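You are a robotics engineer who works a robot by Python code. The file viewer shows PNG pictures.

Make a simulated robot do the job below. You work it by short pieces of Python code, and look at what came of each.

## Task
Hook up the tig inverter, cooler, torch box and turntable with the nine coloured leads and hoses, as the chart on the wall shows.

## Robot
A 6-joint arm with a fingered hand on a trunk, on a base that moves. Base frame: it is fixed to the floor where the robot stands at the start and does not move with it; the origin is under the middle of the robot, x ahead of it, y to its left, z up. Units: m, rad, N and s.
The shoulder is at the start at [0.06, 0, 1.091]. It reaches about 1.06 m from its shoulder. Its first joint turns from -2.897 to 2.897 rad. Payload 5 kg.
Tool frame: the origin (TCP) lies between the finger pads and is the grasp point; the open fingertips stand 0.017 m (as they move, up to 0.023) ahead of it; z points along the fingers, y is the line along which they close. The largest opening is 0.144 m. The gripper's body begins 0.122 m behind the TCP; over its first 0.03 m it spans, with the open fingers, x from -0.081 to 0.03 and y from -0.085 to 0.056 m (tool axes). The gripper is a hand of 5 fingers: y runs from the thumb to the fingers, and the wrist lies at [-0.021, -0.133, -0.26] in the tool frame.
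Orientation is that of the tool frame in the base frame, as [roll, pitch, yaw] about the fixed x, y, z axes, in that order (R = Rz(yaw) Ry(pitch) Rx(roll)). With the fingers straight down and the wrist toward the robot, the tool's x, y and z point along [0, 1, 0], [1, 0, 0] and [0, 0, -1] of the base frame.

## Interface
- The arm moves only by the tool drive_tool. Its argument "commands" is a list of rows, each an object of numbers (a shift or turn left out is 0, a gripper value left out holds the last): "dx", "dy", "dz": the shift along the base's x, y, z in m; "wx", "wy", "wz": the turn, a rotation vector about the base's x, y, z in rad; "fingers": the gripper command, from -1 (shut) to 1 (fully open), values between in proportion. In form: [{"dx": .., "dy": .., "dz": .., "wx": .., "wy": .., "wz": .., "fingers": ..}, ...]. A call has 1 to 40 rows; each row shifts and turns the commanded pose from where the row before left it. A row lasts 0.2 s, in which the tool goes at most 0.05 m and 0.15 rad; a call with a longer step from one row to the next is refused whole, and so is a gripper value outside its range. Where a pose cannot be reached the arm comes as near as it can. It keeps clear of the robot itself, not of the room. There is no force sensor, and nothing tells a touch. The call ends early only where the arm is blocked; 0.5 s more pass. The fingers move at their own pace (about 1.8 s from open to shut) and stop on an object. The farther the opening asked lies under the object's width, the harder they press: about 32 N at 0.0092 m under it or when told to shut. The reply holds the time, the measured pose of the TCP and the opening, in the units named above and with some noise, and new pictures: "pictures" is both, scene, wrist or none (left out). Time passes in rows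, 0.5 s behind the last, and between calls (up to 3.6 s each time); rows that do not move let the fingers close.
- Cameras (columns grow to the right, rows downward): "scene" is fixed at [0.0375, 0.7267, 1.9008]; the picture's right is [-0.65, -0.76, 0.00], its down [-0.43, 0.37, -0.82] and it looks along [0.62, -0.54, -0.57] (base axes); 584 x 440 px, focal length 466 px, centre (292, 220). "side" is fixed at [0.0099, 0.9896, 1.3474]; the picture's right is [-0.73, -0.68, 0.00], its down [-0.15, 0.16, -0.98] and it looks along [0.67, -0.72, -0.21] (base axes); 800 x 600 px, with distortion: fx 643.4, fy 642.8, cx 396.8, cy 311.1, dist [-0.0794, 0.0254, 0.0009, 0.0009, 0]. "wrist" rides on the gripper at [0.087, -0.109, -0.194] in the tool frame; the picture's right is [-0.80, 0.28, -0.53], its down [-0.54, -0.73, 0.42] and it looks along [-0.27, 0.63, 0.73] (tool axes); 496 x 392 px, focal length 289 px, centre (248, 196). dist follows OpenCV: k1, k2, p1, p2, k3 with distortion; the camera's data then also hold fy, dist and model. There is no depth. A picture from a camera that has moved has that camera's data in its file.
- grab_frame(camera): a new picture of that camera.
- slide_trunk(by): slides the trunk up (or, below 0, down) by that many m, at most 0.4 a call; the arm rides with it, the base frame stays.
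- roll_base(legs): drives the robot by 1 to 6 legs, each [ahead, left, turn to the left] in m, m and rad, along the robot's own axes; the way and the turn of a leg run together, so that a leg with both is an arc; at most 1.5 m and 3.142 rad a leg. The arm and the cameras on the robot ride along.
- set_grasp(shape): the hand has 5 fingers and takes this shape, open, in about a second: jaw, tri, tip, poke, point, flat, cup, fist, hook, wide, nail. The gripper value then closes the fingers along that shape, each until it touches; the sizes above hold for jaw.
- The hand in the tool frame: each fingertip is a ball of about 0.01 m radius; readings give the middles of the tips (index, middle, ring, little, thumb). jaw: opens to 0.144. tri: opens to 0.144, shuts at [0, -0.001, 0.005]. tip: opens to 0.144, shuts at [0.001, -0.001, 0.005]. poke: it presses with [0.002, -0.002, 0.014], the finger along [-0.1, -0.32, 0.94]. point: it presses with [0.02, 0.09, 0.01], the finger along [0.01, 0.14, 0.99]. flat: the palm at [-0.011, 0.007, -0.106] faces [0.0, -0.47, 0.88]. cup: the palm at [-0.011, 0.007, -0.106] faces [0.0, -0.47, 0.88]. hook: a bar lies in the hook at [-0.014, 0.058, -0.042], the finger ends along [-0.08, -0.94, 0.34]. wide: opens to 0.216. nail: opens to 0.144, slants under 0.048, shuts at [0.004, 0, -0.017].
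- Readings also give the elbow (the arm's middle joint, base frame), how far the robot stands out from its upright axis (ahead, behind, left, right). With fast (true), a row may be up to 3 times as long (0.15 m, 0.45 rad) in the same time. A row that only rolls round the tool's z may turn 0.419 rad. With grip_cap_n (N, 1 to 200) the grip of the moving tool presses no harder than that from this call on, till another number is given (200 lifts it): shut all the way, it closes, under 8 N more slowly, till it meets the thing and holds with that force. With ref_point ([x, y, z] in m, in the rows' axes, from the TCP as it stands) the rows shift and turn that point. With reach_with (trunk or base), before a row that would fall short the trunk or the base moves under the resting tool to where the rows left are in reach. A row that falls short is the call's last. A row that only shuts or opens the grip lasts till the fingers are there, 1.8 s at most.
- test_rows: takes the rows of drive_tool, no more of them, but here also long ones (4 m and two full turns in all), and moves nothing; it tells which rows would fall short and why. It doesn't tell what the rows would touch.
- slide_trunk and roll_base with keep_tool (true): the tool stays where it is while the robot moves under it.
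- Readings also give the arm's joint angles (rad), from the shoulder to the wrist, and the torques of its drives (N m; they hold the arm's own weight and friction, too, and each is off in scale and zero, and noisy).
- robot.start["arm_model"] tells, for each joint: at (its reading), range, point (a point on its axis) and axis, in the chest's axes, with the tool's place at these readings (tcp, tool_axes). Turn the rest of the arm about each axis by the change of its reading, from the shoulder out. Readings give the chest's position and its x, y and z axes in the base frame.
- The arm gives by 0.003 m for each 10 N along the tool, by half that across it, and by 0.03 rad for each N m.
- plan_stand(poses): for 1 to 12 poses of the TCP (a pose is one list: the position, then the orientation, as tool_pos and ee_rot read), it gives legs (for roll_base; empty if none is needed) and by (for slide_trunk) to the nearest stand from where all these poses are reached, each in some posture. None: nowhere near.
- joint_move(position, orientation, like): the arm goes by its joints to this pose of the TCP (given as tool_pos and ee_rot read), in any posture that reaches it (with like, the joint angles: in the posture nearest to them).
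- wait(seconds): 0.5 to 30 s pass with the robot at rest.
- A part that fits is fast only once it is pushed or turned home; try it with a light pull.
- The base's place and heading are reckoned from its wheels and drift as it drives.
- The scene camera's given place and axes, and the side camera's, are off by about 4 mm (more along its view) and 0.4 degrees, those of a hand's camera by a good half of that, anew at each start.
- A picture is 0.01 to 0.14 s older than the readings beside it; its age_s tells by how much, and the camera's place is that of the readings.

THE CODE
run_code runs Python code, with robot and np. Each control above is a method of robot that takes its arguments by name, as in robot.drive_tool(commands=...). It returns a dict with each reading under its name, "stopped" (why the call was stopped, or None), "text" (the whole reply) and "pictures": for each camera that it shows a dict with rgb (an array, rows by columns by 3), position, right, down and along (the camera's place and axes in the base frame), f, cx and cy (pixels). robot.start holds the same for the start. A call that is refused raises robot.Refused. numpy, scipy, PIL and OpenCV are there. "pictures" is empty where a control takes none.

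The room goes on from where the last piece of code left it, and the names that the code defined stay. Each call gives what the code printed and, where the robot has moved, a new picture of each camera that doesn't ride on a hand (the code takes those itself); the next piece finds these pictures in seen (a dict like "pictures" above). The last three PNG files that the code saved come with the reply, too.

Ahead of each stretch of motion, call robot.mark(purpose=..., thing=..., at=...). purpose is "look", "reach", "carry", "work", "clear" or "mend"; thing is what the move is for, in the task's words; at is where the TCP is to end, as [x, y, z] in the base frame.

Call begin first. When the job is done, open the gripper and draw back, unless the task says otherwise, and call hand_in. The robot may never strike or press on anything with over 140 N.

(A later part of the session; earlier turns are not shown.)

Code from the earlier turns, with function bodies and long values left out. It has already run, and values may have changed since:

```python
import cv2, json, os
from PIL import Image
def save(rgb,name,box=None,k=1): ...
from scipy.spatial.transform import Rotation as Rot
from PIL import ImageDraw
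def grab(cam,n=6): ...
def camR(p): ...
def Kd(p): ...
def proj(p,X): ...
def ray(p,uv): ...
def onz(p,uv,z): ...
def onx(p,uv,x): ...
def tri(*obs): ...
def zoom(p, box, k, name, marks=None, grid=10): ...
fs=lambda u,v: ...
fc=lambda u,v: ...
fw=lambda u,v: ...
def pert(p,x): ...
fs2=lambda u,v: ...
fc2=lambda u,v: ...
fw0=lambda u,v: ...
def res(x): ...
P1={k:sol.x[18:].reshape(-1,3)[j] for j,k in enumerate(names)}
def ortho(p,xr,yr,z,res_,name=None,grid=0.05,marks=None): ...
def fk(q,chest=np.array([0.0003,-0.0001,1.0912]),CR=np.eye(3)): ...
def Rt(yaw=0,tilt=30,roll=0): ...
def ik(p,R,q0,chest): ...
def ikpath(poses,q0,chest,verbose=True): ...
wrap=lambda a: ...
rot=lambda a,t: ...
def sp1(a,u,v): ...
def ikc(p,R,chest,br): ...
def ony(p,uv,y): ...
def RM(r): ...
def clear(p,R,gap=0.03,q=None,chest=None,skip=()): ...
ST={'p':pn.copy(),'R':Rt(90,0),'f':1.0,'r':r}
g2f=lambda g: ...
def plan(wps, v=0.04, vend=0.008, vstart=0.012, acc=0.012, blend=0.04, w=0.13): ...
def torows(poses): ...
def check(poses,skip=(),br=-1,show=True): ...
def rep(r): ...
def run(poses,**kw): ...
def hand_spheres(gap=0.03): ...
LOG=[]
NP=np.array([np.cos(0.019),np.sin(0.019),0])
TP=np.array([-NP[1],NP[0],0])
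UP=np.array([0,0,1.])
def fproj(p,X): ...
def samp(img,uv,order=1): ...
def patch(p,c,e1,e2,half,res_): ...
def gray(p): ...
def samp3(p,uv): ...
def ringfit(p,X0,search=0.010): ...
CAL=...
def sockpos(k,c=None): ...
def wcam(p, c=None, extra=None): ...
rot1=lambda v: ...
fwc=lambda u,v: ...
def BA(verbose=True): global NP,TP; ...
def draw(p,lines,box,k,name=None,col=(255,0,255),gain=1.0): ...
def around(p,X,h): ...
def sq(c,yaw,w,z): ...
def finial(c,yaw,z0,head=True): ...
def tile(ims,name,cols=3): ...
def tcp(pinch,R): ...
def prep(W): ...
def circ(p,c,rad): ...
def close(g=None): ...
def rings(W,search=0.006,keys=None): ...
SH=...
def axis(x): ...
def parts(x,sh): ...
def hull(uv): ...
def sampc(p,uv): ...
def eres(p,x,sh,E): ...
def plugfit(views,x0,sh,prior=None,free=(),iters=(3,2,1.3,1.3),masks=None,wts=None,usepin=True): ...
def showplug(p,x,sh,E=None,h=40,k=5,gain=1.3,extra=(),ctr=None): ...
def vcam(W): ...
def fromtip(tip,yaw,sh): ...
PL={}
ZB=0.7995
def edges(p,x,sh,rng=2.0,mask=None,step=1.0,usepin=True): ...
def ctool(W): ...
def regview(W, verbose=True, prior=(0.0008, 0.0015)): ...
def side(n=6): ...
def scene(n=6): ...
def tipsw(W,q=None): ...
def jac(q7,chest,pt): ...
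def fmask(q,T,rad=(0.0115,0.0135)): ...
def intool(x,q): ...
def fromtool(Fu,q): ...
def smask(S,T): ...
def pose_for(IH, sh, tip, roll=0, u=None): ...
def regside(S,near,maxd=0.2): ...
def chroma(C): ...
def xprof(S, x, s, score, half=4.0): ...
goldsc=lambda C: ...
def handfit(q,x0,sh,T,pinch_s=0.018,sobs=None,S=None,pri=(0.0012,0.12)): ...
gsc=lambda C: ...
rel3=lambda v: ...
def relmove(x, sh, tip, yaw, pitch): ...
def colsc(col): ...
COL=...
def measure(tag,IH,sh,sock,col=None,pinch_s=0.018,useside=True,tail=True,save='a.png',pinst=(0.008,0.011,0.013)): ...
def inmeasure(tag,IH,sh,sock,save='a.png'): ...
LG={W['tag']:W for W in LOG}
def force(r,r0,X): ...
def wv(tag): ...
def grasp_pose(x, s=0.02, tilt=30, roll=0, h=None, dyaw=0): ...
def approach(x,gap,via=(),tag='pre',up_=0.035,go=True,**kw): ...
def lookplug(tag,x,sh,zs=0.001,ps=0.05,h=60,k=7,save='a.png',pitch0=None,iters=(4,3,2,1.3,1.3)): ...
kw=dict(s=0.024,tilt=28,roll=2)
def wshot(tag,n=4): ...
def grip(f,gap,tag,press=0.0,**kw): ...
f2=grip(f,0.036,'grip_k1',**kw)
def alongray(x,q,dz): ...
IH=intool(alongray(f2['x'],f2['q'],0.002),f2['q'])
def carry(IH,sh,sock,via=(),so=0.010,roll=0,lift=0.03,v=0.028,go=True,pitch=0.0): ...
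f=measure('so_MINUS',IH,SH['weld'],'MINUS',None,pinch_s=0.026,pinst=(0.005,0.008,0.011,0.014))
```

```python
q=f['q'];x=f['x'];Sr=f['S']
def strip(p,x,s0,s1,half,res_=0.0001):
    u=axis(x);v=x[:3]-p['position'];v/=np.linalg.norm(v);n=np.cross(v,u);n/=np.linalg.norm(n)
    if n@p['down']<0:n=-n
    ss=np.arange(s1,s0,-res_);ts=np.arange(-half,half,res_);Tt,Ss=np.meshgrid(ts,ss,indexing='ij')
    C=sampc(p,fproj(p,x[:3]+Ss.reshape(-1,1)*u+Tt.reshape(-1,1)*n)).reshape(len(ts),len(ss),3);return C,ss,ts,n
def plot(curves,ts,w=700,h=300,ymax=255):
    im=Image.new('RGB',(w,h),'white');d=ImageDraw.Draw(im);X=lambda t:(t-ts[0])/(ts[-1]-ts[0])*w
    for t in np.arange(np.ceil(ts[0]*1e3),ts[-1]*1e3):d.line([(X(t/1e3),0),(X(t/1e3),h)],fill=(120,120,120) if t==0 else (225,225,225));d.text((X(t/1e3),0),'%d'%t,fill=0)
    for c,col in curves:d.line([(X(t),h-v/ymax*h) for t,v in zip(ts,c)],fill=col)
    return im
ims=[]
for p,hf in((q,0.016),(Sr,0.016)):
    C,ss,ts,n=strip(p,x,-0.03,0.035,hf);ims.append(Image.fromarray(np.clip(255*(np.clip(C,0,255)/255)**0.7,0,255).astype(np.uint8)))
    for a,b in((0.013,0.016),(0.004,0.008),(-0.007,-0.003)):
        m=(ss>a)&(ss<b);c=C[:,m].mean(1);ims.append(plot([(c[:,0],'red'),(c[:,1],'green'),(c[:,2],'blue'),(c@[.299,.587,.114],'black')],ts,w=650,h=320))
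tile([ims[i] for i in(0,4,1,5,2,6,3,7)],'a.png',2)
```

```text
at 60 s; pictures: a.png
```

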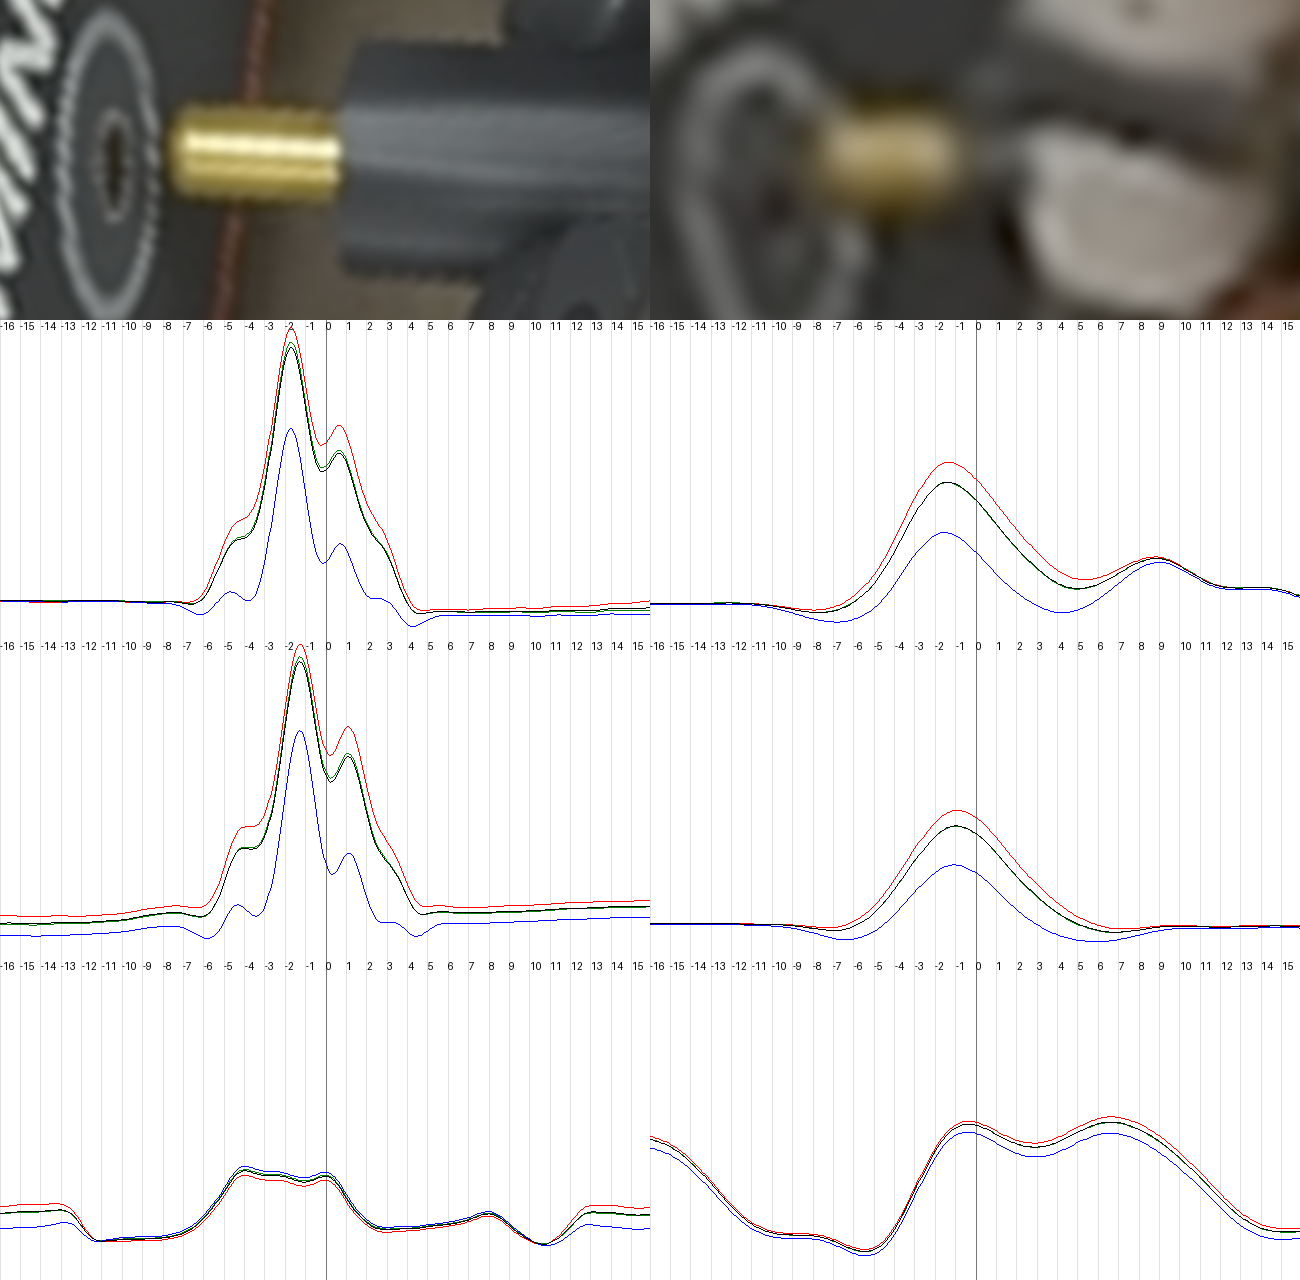

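```python
SH['weld']=dict(rp=.0045,lp=.018,rb=.012,lc=.039,lb=.052,rt=.0058,gold=1)
from scipy.ndimage import gaussian_filter1d
LUM=np.array([.299,.587,.114])
def feat(C,wc=1.2):
    Y=np.clip(C@LUM,1,None)[...,None];return np.concatenate([70*np.log(Y+25),wc*(C-Y)*(130/(Y+40))],-1)
def edges(p,x,sh,rng=2.0,mask=None,step=1.0,usepin=True):
    Ps=parts(x,sh);Hs=[hull(fproj(p,P)) for P in Ps];out=[];u=axis(x)
    f2=fproj(p,[x[:3],x[:3]+u*0.01]);ax2=(f2[1]-f2[0]);ax2/=np.linalg.norm(ax2)
    for i,(V,E) in enumerate(Hs):
        if i==0 and not usepin:continue
        V2=np.r_[V,V[:1]];d=np.diff(V2,axis=0);L=np.linalg.norm(d,axis=1);cs=np.r_[0,np.cumsum(L)];s=np.arange(0,cs[-1],step);j=np.clip(np.searchsorted(cs,s,side='right')-1,0,len(L)-1)
        Q=V2[j]+d[j]*((s-cs[j])/L[j])[:,None];N=np.c_[d[j,1],-d[j,0]]/L[j][:,None]
        Eo=Hs[1-i][1];do=(Q@Eo[:,:2].T+Eo[:,2]).max(1)
        ok=do>(1.5 if i==0 else 1.2)
        if i==1: ok&=(N@ax2>-0.6)
        H,Wd=p['f32'].shape[:2];ok&=(Q[:,0]>3)&(Q[:,0]<Wd-3)&(Q[:,1]>3)&(Q[:,1]<H-3)
        if mask is not None: ok&=~mask(Q)
        Q,N=Q[ok],N[ok]
        if not len(Q):continue
        ts=np.arange(-rng-0.75,rng+0.76,0.125);Tn=np.c_[-N[:,1],N[:,0]]
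        C=np.mean([sampc(p,(Q[:,None]+o*Tn[:,None]+N[:,None]*ts[None,:,None]).reshape(-1,2)).reshape(len(Q),len(ts),3) for o in(-0.7,0,0.7)],0)
        Fe=feat(C,0.5 if i==0 else 1.0);G=np.linalg.norm(Fe[:,8:]-Fe[:,:-8],axis=2)
        tg=ts[4:-4];pk=np.zeros_like(G,bool);pk[:,1:-1]=(G[:,1:-1]>=G[:,2:])&(G[:,1:-1]>=G[:,:-2])&(G[:,1:-1]>5)
        sc=np.where(pk,np.minimum(G,22)*np.exp(-0.5*(tg/(rng*0.8))**2),0);k=sc.argmax(1)
        for a in range(len(Q)):
            kk=k[a]
            if sc[a,kk]<=0:continue
            g0,g1,g2=G[a,kk-1:kk+2];t=tg[kk]+0.125*0.5*(g0-g2)/min(g0-2*g1+g2,-1e-9)
            out.append((i,*(Q[a]+N[a]*t),*N[a],min(1,G[a,kk]/18)))
    return np.array(out).reshape(-1,6)
def escore(p,x,sh,mask,usepin=True):
    # how well the model's outline sits on picture edges
    E=edges(p,x,sh,1.0,mask,usepin=usepin)
    return float((np.exp(-(eres(p,x,sh,E)/0.45)**2)*E[:,5]).sum()) if len(E) else 0.
def coarse(p,x,sh,mask,R=6,usepin=True,rots=np.arange(-0.24,0.25,0.03)):
    # search over picture shift and turn of the outline on a gradient map
    Fe=feat(cv2.GaussianBlur(p['f32'],(0,0),0.5),1.0);gx=np.gradient(Fe,axis=1);gy=np.gradient(Fe,axis=0)
    Ps=parts(x,sh);Hs=[hull(fproj(p,P)) for P in Ps];Qs=[];Ns=[];u=axis(x);f2=fproj(p,[x[:3],x[:3]+u*0.01]);ax2=(f2[1]-f2[0]);ax2/=np.linalg.norm(ax2)
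    for i,(V,E) in enumerate(Hs):
        if i==0 and not usepin:continue
        V2=np.r_[V,V[:1]];d=np.diff(V2,axis=0);L=np.linalg.norm(d,axis=1);cs=np.r_[0,np.cumsum(L)];s=np.arange(0,cs[-1],1.);j=np.clip(np.searchsorted(cs,s,side='right')-1,0,len(L)-1)
        Q=V2[j]+d[j]*((s-cs[j])/L[j])[:,None];N=np.c_[d[j,1],-d[j,0]]/L[j][:,None];Eo=Hs[1-i][1]
        ok=((Q@Eo[:,:2].T+Eo[:,2]).max(1)>(1 if i==0 else -9))&((N@ax2>-0.6)|(i==0))
        if mask is not None:ok&=~mask(Q)
        Qs.append(Q[ok]);Ns.append(N[ok])
    Q=np.concatenate(Qs);N=np.concatenate(Ns);c=f2[0];g=np.arange(-R,R+.01,0.5);DU,DV=np.meshgrid(g,g);D=np.c_[DU.ravel(),DV.ravel()];best=(-1,)
    for a in rots:
        M=np.array([[np.cos(a),-np.sin(a)],[np.sin(a),np.cos(a)]]);Q2=((Q-c)@M.T+c)[None]+D[:,None]-.5;N2=N@M.T
        mx,my=Q2[...,0].astype(np.float32),Q2[...,1].astype(np.float32)
        Gx=cv2.remap(gx.astype(np.float32),mx,my,cv2.INTER_LINEAR);Gy=cv2.remap(gy.astype(np.float32),mx,my,cv2.INTER_LINEAR)
        s=np.minimum(np.linalg.norm(Gx*N2[None,:,:1]+Gy*N2[None,:,1:],axis=2),14).mean(1)*(1-0.05*(np.linalg.norm(D,axis=1)/R)**2-0.05*(a/0.24)**2);i=s.argmax()
        if s[i]>best[0]:best=(s[i],a,D[i])
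    _,a,dd=best;Rc=camR(p);dep=(x[:3]-p['position'])@Rc[2];v=x[:3]-p['position'];v/=np.linalg.norm(v)
    F=x[:3]+(dd[0]*Rc[0]+dd[1]*Rc[1])*dep/p['f'];u2=rot1(v*a)@u
    return np.r_[F,np.arctan2(u2[1],u2[0]),np.arcsin(u2[2])],best
def handfit(q,x0,sh,T,pinch_s=0.018,sobs=None,S=None,pri=(0.0015,0.12),usepin=True):
    c=x0[:3]-axis(x0)*pinch_s;m=fmask(q,T)
    def prior(z):
        r=list((z[:3]-axis(z)*pinch_s-c)/[0.003,0.002,pri[0]])+[(z[4]-x0[4])/pri[1],(z[3]-x0[3])/0.12]
        for s,pt,n,sg in sobs or []: r.append((fproj(S,z[:3]+axis(z)*s)[0]-pt)@n/sg)
        return np.array(r)
    z,b=coarse(q,x0,sh,m,usepin=usepin)
    f=plugfit([q],z,sh,prior=prior,masks=[m],iters=(1.5,1.0,1.0),usepin=usepin);f['score']=escore(q,f['x'],sh,m,usepin);return f
def sideobs(Sr,x,sh,col,pinst,tail=True):
    sobs=[]
    for s in pinst:
        pt,n,c,w=xprof(Sr,x,s,goldsc if sh['gold'] else (lambda C:C.mean(1)),3.5)
        if c>15 and w<7:sobs.append((s,pt,n,0.3))
    if tail and col in COL:
        for s in(-sh['lb']+0.002,-sh['lb']-0.003):
            pt,n,c,w=xprof(Sr,x,s,colsc(COL[col]),6)
            if c>15 and w<9:sobs.append((s,pt,n,0.6))
    return sobs
def stripim(p,x,sh,sock=None,half=0.016,s0=-0.03,s1=0.035):
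    C,ss,ts,n=strip(p,x,s0,s1,half);im=Image.fromarray(np.clip(255*(np.clip(C,0,255)/255)**0.7,0,255).astype(np.uint8));d=ImageDraw.Draw(im);X=lambda s:(s1-s)/1e-4;Y=lambda t:(t+half)/1e-4
    for sg in(1,-1):
        for s in np.arange(0.001,sh['lp'],0.003):d.line([(X(s),Y(sg*sh['rp'])),(X(s+0.001),Y(sg*sh['rp']))],fill=(255,0,255))
        for s in np.arange(max(s0,-sh['lc']),0,0.003):d.line([(X(s),Y(sg*sh['rb'])),(X(s+0.001),Y(sg*sh['rb']))],fill=(255,0,255))
    d.line([(X(sh['lp']),Y(-.002)),(X(sh['lp']),Y(.002))],fill=(255,0,255))
    if sock is not None:
        o=p['position'];v=P1[sock]-o;u=axis(x);m=np.cross(u,n);Xs=o+v*((x[:3]-o)@m)/(v@m)-x[:3];a,b=X(Xs@u),Y(Xs@n);d.line([(a-12,b),(a+12,b)],fill=(0,255,255));d.line([(a,b-12),(a,b+12)],fill=(0,255,255))
    return im
def solveplug(q,Sr,T,x,sh,sock,col,pinch_s,pinst,useside=True,tail=True):
    f=handfit(q,x,sh,T,pinch_s);print('wrist only',rel3(f['tip']-P1[sock]),np.degrees(f['x'][3:]-[CAL['ang'],0]).round(1),f['rms'],round(f['score'],1))
    if useside:
        sobs=sideobs(Sr,f['x'],sh,col,pinst,tail)
        f=handfit(q,x,sh,T,pinch_s,sobs,Sr);print('with side ',rel3(f['tip']-P1[sock]),np.degrees(f['x'][3:]-[CAL['ang'],0]).round(1),f['rms'],round(f['score'],1),[round(float((fproj(Sr,f['x'][:3]+axis(f['x'])*s)[0]-pt)@n),2) for s,pt,n,_ in sobs])
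    f['IH']=intool(f['x'],q);f['q']=q;f['S']=Sr;f['T']=T
    ax=[np.array([P1[sock],P1[sock]-NP*0.012])]
    f['ims']=[showplug(q,f['x'],sh,f['Es'][0],h=36,k=9,ctr=f['x'][:3],extra=ax),showplug(Sr,f['x'],sh,None,h=18,k=18,extra=ax)];f['strips']=[stripim(q,f['x'],sh,sock),stripim(Sr,f['x'],sh,sock)]
    return f
def showf(f,name='a.png'):
    o=Image.new('RGB',(1300,648+320));o.paste(f['ims'][0],(0,0));o.paste(f['ims'][1],(650,0));o.paste(f['strips'][0],(0,648));o.paste(f['strips'][1],(650,648));o.save(name)
def measure(tag,IH,sh,sock,col=None,pinch_s=0.018,useside=True,tail=True,save='a.png',pinst=(0.008,0.011,0.013)):
    W=wshot(tag);prep(W);q=regview(W);T=tipsw(W,q);x=fromtool(IH,q);Sr,_=regside(side(),P1[sock]);W['side']=Sr
    f=solveplug(q,Sr,T,x,sh,sock,col,pinch_s,pinst,useside,tail);f['W']=W
    if save:showf(f,save)
    print('tool tilt %.1f'%np.degrees(np.arcsin(ST['R'][2,0])),'fingers',np.array(ST['r']['fingertips'])[[0,4]].tolist(),'arm err',rel3(ctool(q)[0]-ST['p']))
    return f
W=f['W'];T=tipsw(W,q)
fN=solveplug(q,Sr,T,fromtool(IH,q),SH['weld'],'MINUS',None,0.026,(0.005,0.008,0.011,0.014));showf(fN)
Wn=LG['near_IGAS'];qn=regview(Wn);xn=np.r_[P1['IGAS']-NP*0.0198+[0,-.0005,-.0016],0.013,0.07]
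fo=handfit(qn,xn,SH['hose'],tipsw(Wn,qn));print(rel3(fo['tip']-P1['IGAS']),np.degrees(fo['x'][3:]));stripim(qn,fo['x'],SH['hose'],'IGAS').save('b.png')
```

```text
wrist only [-8.4  0.1  4.1] [-1.   4.6] [0.09] 80.2
with side  [-8.6  0.5  4.8] [-1.1  4.6] [0.08] 79.2 [-0.06, 0.09, 0.14, 0.14]
reg ['MINUS', 'PUMP', 'TRIGGER'] ex [ 0.4 -0.5 -0.3 -0.5  1.1  0.6] px 0.05
[-4.4 -2.5 -2.5] [-4.5742 -0.1859]
at 60 s; pictures: a.png, b.png
```

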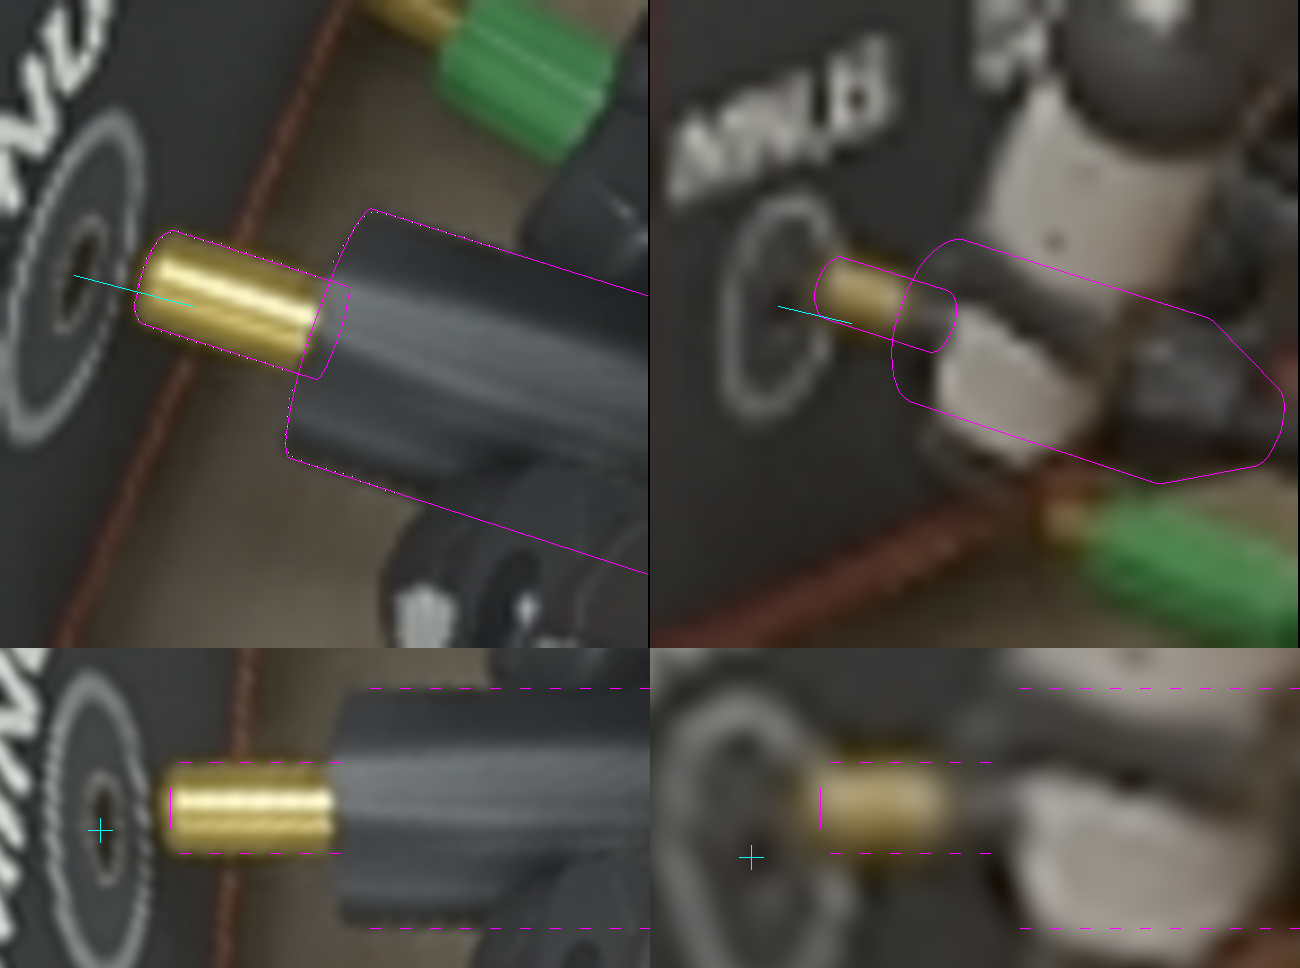

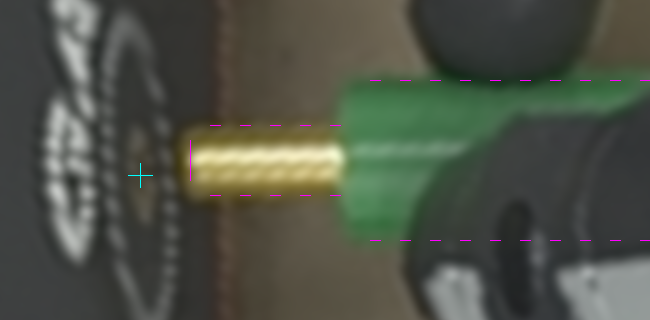

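```python
def align(f,sh,sock,so=0.003,pitch=0.0,dy=0,dz=0):
    p,R=relmove(f['x'],sh,P1[sock]-NP*so+TP*dy+UP*dz,CAL['ang'],pitch)
    room=(p-ST['p'])@NP
    return run(plan([(p-NP*max(0.0,min(0.004,room*0.6)),R,None),(p,R,None,0.002)],v=0.004,vstart=0.003,vend=0.0015,w=0.03,blend=0.001))
robot.mark(purpose='work',thing='black lead plug into INVERTER MINUS',at=list(P1['MINUS']+[-0.03,0,0.006]))
r=align(fN,SH['weld'],'MINUS')
f=measure('near_MINUS',fN['IH'],SH['weld'],'MINUS',None,pinch_s=0.026,pinst=(0.005,0.008,0.011,0.014))
```

```text
t 61.6 pos [0.7952, -0.3605, 0.8608] err mm [ 0.   0.2 -1.4] rot err [0.002 0.004 0.001] gap 0.0176 stopped None
reg ['MINUS', 'PUMP'] ex [-0.1 -0.5  0.2 -0.6  0.4 -0.1] px 0.02
wrist only [-1.8 -2.8 -3.4] [-0.7 -1.5] [0.18] 60.4
with side  [-2.1 -1.9 -1.7] [-0.5 -1.1] [0.19] 58.8 [0.12, 0.11, 0.11]
tool tilt 27.1 fingers [[0.0027, 0.019, 0.0051], [0.0031, -0.0185, 0.0039]] arm err [ 0.7 -0.2 -0.4]
at 62 s; pictures: scene, side, a.png
```

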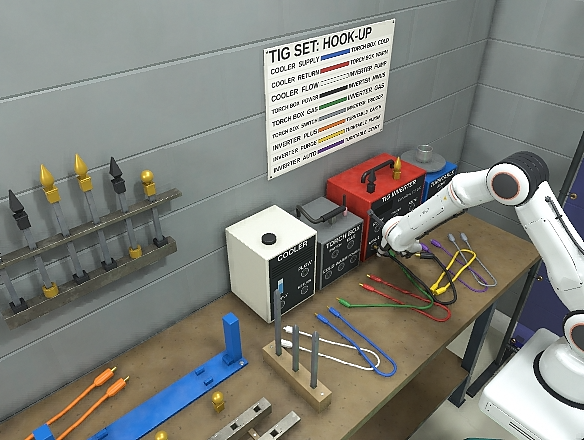

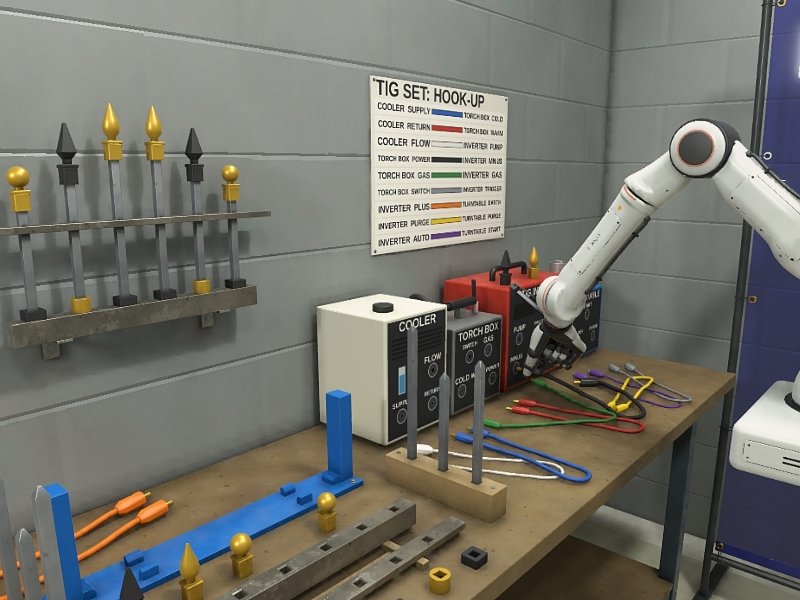

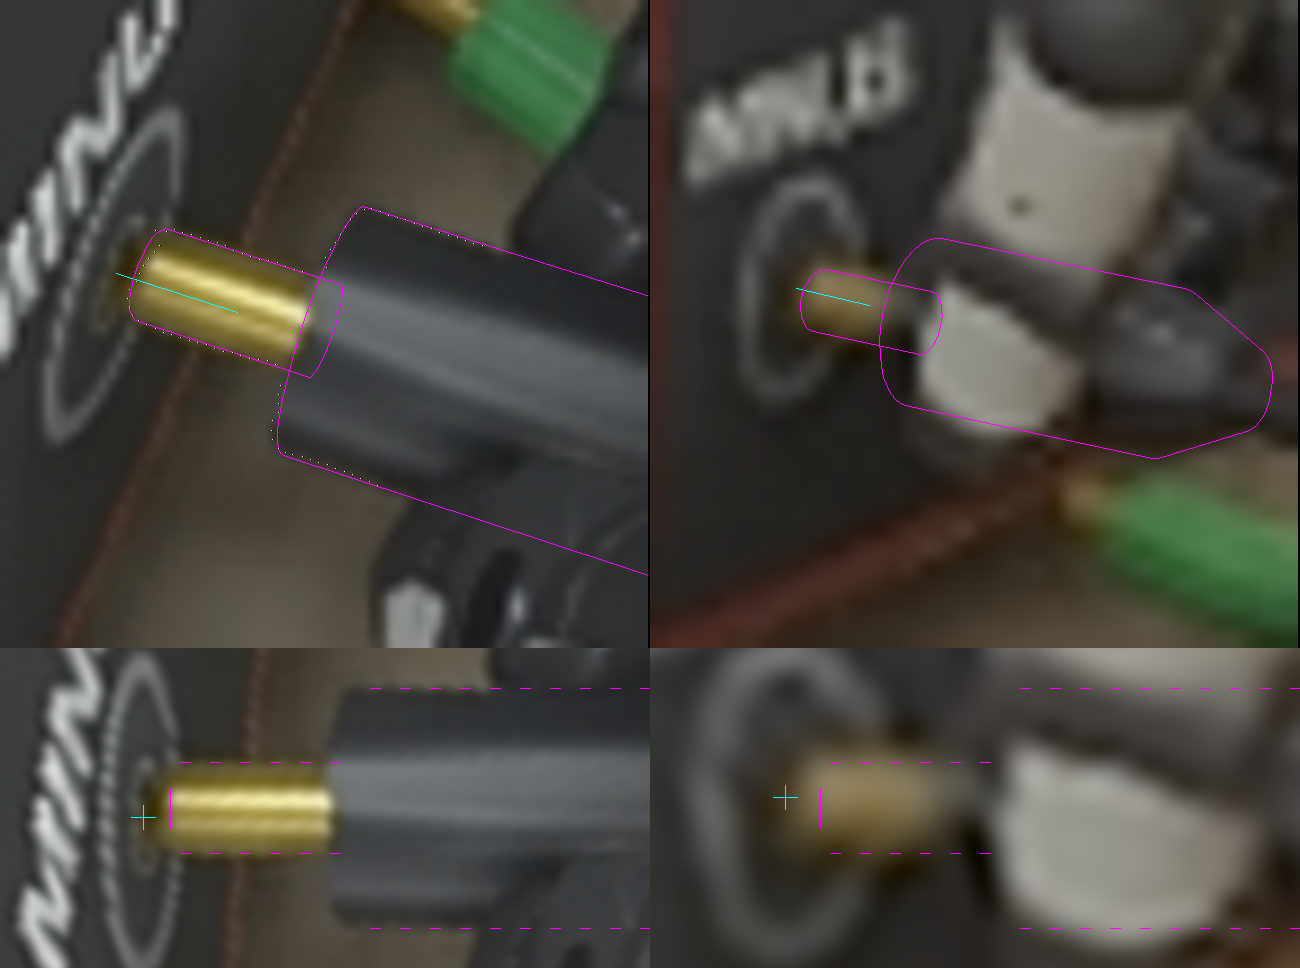

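```python
def handfit(q,x0,sh,T,pinch_s=0.018,sobs=None,S=None,pri=(0.0012,0.12),usepin=True):
    c=x0[:3]-axis(x0)*pinch_s;m=fmask(q,T)
    def prior(z):
        r=list((z[:3]-axis(z)*pinch_s-c)/[0.003,0.002,pri[0]])+[(z[4]-x0[4])/pri[1],(z[3]-x0[3])/0.12]
        for s,pt,n,sg in sobs or []: r.append((fproj(S,z[:3]+axis(z)*s)[0]-pt)@n/sg)
        return np.array(r)
    z,b=coarse(q,x0,sh,m,usepin=usepin)
    f=plugfit([q],z,sh,prior=prior,masks=[m],iters=(1.5,1.0),usepin=usepin)
    f=plugfit([q],f['x'],sh,prior=prior,masks=[m],iters=(1.0,1.0),usepin=usepin,free=('rp','rb','lp') if usepin else ('rb',))
    f['fsh']=f['sh'];f['sh']=sh;f['tip']=f['x'][:3]+axis(f['x'])*sh['lp'];f['score']=escore(q,f['x'],f['fsh'],m,usepin);return f
fa=solveplug(fN['q'],fN['S'],fN['T'],fromtool(IH,fN['q']),SH['weld'],'MINUS',None,0.026,(0.005,0.008,0.011,0.014));print(fa['IH'],{k:round(v*1e3,2) for k,v in fa['fsh'].items()},fa['sd'])
xp=fromtool(fa['IH'],f['q']);print('predicted',rel3(xp[:3]+axis(xp)*0.018-P1['MINUS']))
fb=solveplug(f['q'],f['S'],f['T'],xp,SH['weld'],'MINUS',None,0.026,(0.005,0.008,0.011,0.014));print(fb['IH'],{k:round(v*1e3,2) for k,v in fb['fsh'].items()})
Ws=[W for W in LOG if W['tag']=='so_MINUS'][0];print('arm err then',rel3(ctool(fN['q'])[0]-Ws['cmd'][0]),Rot.from_matrix(ctool(fN['q'])[1]@Ws['cmd'][1].T).as_rotvec(),'now',rel3(ctool(f['q'])[0]-ST['p']),Rot.from_matrix(ctool(f['q'])[1]@ST['R'].T).as_rotvec());showf(fb)
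```

```text
wrist only [-8.4 -1.4  1.1] [-2.8  1.1] [0.07] 80.6
with side  [-8.5  0.4  4.7] [-1.1  4.4] [0.07] 81.4 [0.07, 0.12, 0.07, -0.03]
(array([0.0236, 0.0019, 0.016 ]), array([ 0.8899, -0.0026,  0.4561])) {'rp': np.float64(4.57), 'lp': np.float64(17.94), 'rb': np.float64(11.93), 'lc': 39.0, 'lb': 52.0, 'rt': 5.8, 'gold': 1000.0} [0.0003 0.0003 0.0005 0.0132 0.0266 0.0001 0.0001 0.0003]
predicted [-2.1 -1.1 -0.8]
wrist only [-2.  -2.2 -2.4] [-1.  -2.4] [0.13] 62.9
with side  [-2.  -1.7 -1.4] [-0.5 -1.4] [0.14] 63.5 [-0.03, 0.06, -0.01, 0.02]
(array([0.0235, 0.0023, 0.0163]), array([0.8807, 0.0078, 0.4736])) {'rp': np.float64(4.55), 'lp': np.float64(17.35), 'rb': np.float64(11.71), 'lc': 39.0, 'lb': 52.0, 'rt': 5.8, 'gold': 1000.0}
arm err then [-0.2  0.9  0.2] [-0.0015  0.0032 -0.    ] now [ 0.7 -0.2 -0.4] [-0.      0.0034  0.0021]
at 62 s; pictures: a.png
```

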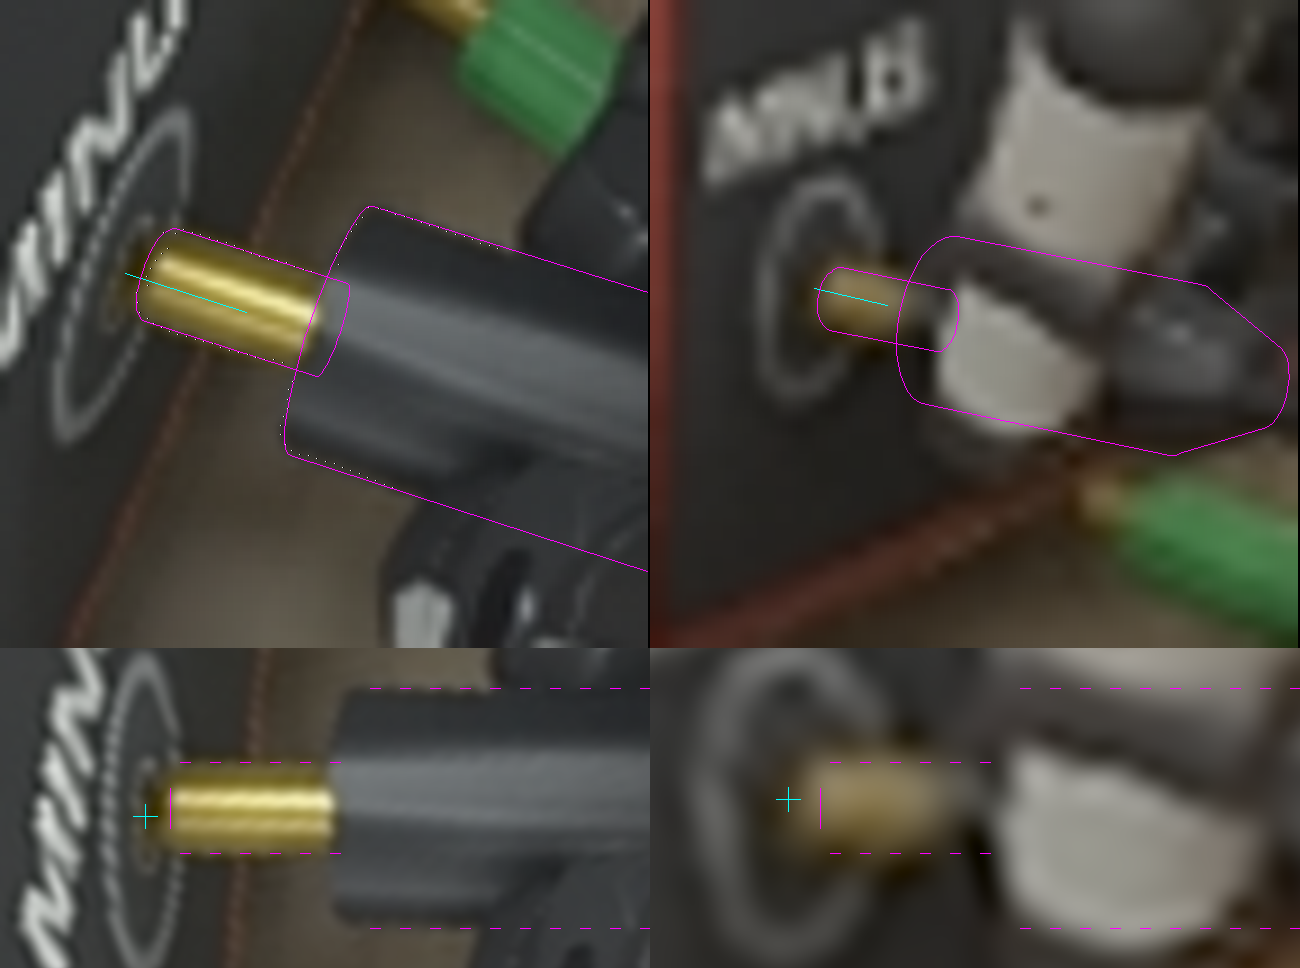

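```python
def step(d,n=None,hold=0):
    d=np.array(d,float)*1e-3;v=NP*d[0]+TP*d[1]+UP*d[2];n=n or max(1,int(np.ceil(np.linalg.norm(v)/0.002)))
    return [(ST['p']+v*(i+1)/n,ST['R'].copy(),ST['f']) for i in range(n)]
def steps(*ds,vs=0.002):
    p=ST['p'].copy();out=[]
    for d in ds:
        d=np.array(d,float)*1e-3;v=NP*d[0]+TP*d[1]+UP*d[2];n=max(1,int(np.ceil(np.linalg.norm(v)/vs-1e-6)))
        out+=[(p+v*(i+1)/n,ST['R'].copy(),ST['f']) for i in range(n)];p=p+v
    return out
def inmeasure(tag,IH,sh,sock,r0=None,save='a.png',pinch_s=0.02,sideim=True):
    W=wshot(tag);prep(W);q=regview(W);T=tipsw(W,q);x=fromtool(IH,q);Sr,_=regside(side(4),P1[sock]);m0=fmask(q,T)
    a,b=fproj(q,[P1[sock]-NP*0.003,P1[sock]-NP*0.003+TP*0.005]);nn=np.array([(b-a)[1],-(b-a)[0]]);nn*=np.sign(nn@(fproj(q,P1[sock]+NP*0.01)[0]-a))
    m=lambda Q:m0(Q)|((Q-a)@nn>0)
    z,_=coarse(q,x,sh,m0,R=7,usepin=False)
    f=plugfit([q],z,sh,prior=lambda z:[(z[2]-x[2])/0.001,(z[4]-x[4])/0.03],masks=[m if (z[:3]-P1[sock])@NP<-0.005 else m0],usepin=(z[:3]-P1[sock])@NP<-0.005,iters=(1.5,1,1))
    print('face-socket',rel3(f['x'][:3]-P1[sock]),'tip',rel3(f['tip']-P1[sock]),'face if no slip',rel3(x[:3]-P1[sock]),np.degrees(f['x'][3:]-[CAL['ang'],0]).round(1),f['rms'])
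    print('fingers',np.array(ST['r']['fingertips'])[[0,4]].tolist(),'arm err',rel3(ctool(q)[0]-ST['p']),'force',force(ST['r'],r0,P1[sock])[0] if r0 else '')
    ax=[np.array([P1[sock],P1[sock]-NP*0.012])]
    f['ims']=[showplug(q,f['x'],sh,f['Es'][0],h=36,k=9,ctr=f['x'][:3],extra=ax),showplug(Sr,f['x'],sh,None,h=18,k=18,extra=ax)];f['strips']=[stripim(q,f['x'],sh,sock),stripim(Sr,f['x'],sh,sock)]
    if save:showf(f,save)
    f['IH']=intool(f['x'],q);f['q']=q;f['S']=Sr;return f
r0=ST['r'];IH=fa['IH']
r=run(steps((0.5,1.4,1.1),(4.5,0,0),vs=0.0015))
fi=inmeasure('t1_MINUS',IH,SH['weld'],'MINUS',r0)
```

```text
t 62.8 pos [0.799, -0.3603, 0.8629] err mm [-1.2 -1.1 -0.4] rot err [0.001 0.004 0.001] gap 0.0176 stopped None
reg ['MINUS', 'PUMP'] ex [-0.6 -0.1  1.4  0.4 -0.3 -0.3] px 0.03
face-socket [-16.5  -0.3  -1.2] tip [ 1.5 -0.7 -1.4] face if no slip [-16.7   0.6  -0.4] [-1.2 -0.4] [0.13]
fingers [[0.0027, 0.019, 0.0051], [0.0031, -0.0185, 0.0039]] arm err [-1.   0.1 -1.2] force [-0.6  0.2  0.8]
at 63 s; pictures: scene, side, a.png
```

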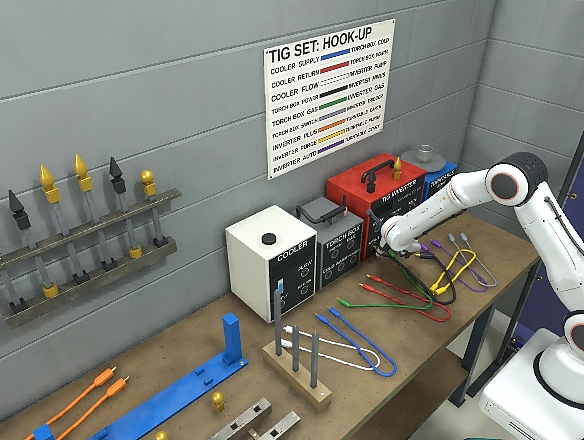

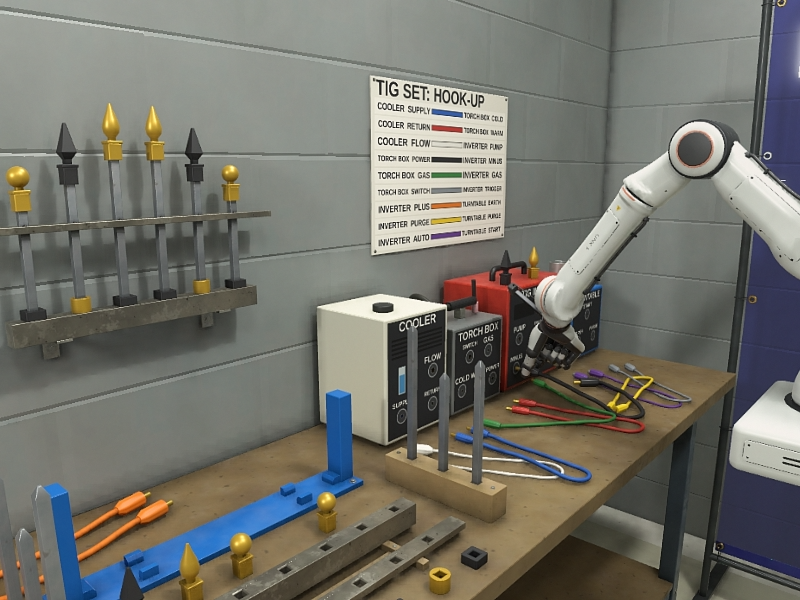

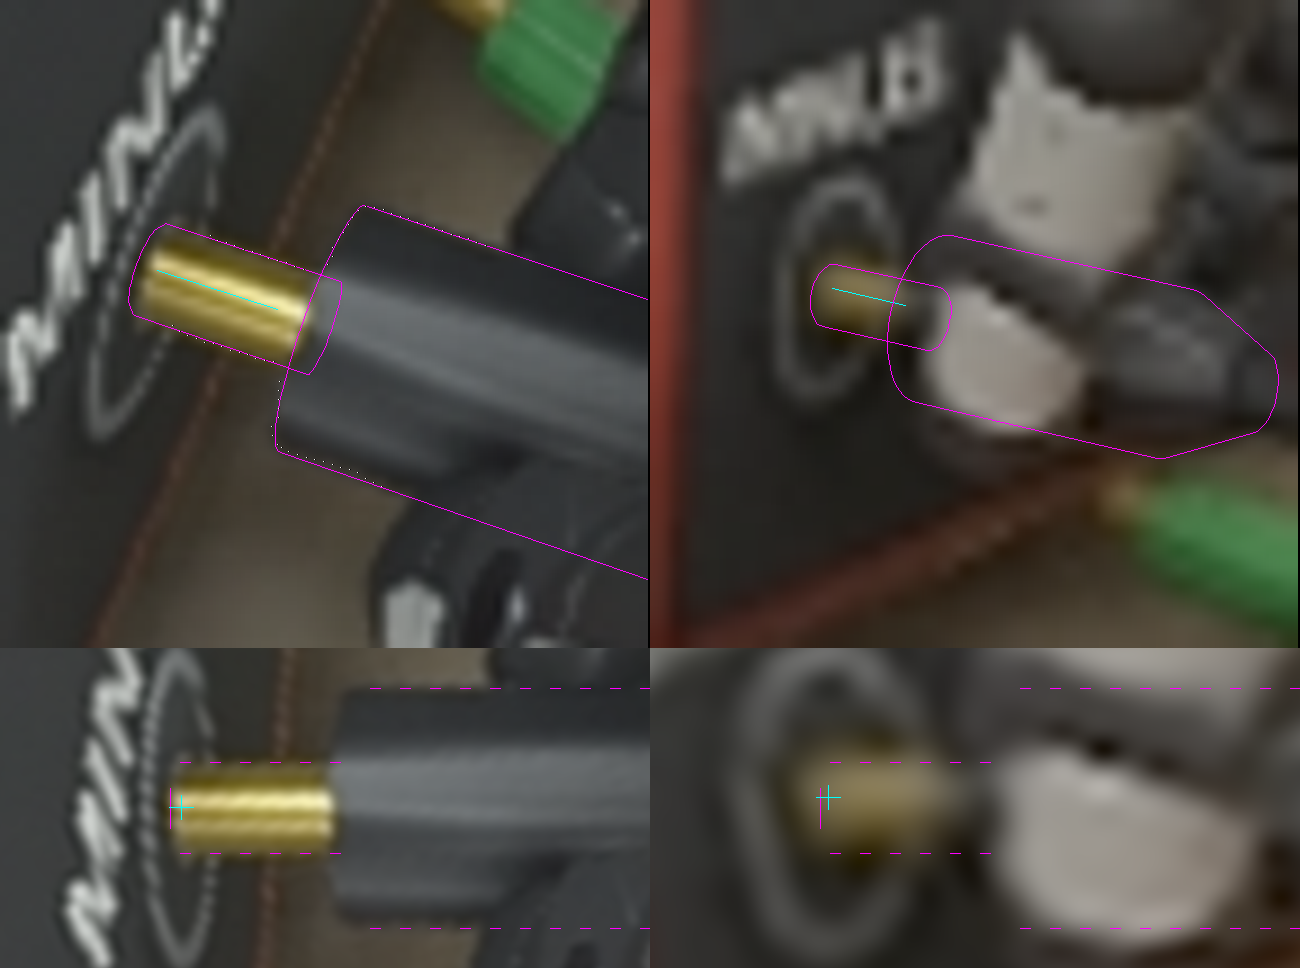

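```python
r=run(steps((5,0,0.3),vs=0.0015))
fi=inmeasure('t2_MINUS',IH,SH['weld'],'MINUS',r0)
```

```text
t 63.8 pos [0.8032, -0.3594, 0.863] err mm [-2.  -0.3 -0.6] rot err [0.001 0.006 0.001] gap 0.0176 stopped None
reg ['MINUS', 'PUMP'] ex [ 0.1 -0.3 -0.  -0.2 -0.5 -0.1] px 0.02
face-socket [-12.6   0.1   0.3] tip [ 5.4 -0.2  0. ] face if no slip [-12.7   0.6   1.2] [-0.8 -0.7] [0.14]
fingers [[0.0027, 0.019, 0.0051], [0.0022, -0.0183, 0.0039]] arm err [-2.   0.1  0.1] force [-1.5 -0.6 -1.7]
at 64 s; pictures: scene, side, a.png
```

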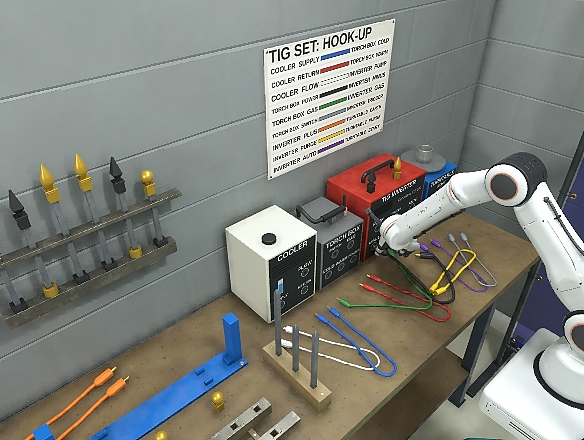

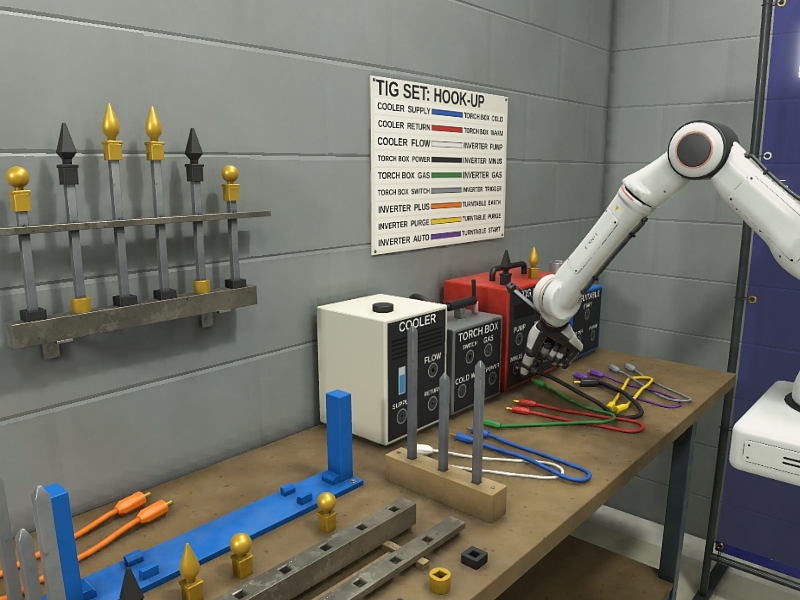

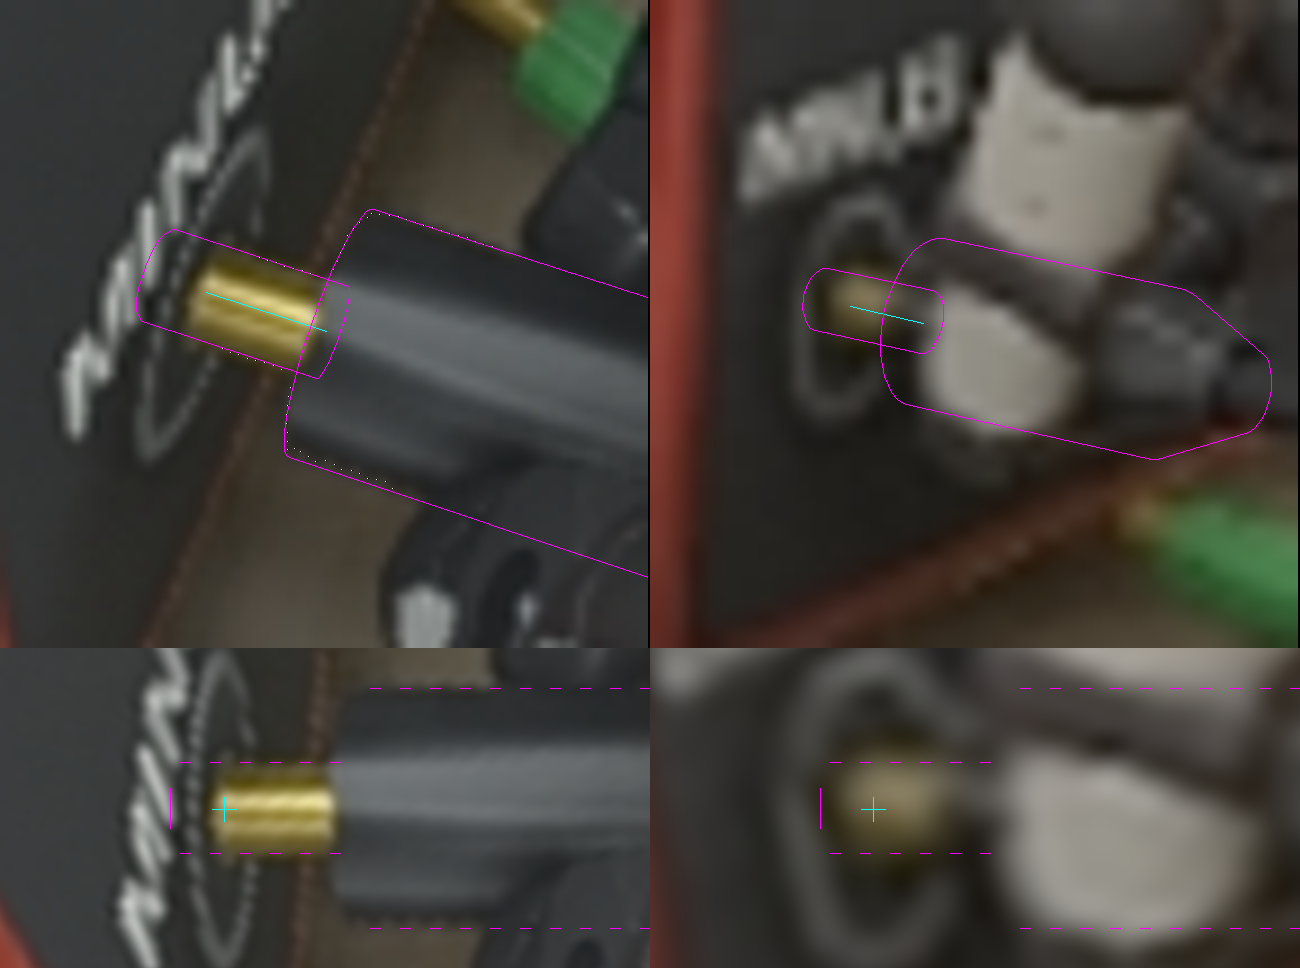

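```python
r=run(steps((12,0,0),vs=0.002))
fi=inmeasure('t3_MINUS',IH,SH['weld'],'MINUS',r0)
```

```text
t 65.3 pos [0.8114, -0.36, 0.8638] err mm [-5.8 -1.   0.2] rot err [-0.002  0.008 -0.   ] gap 0.0176 stopped None
reg ['PUMP'] ex [-0.9  0.  -0.2  0.1  0.3 -0.3] px 0.01
face-socket [-5.2  0.3  1.4] tip [12.8  0.3  1.3] face if no slip [-4.   0.1  1.7] [-0.  -0.4] [0.27]
fingers [[0.0027, 0.019, 0.0051], [0.0018, -0.0182, 0.0046]] arm err [-5.2 -0.3  0.7] force [-9.8 -0.7 -1.9]
at 65 s; pictures: scene, side, a.png
```

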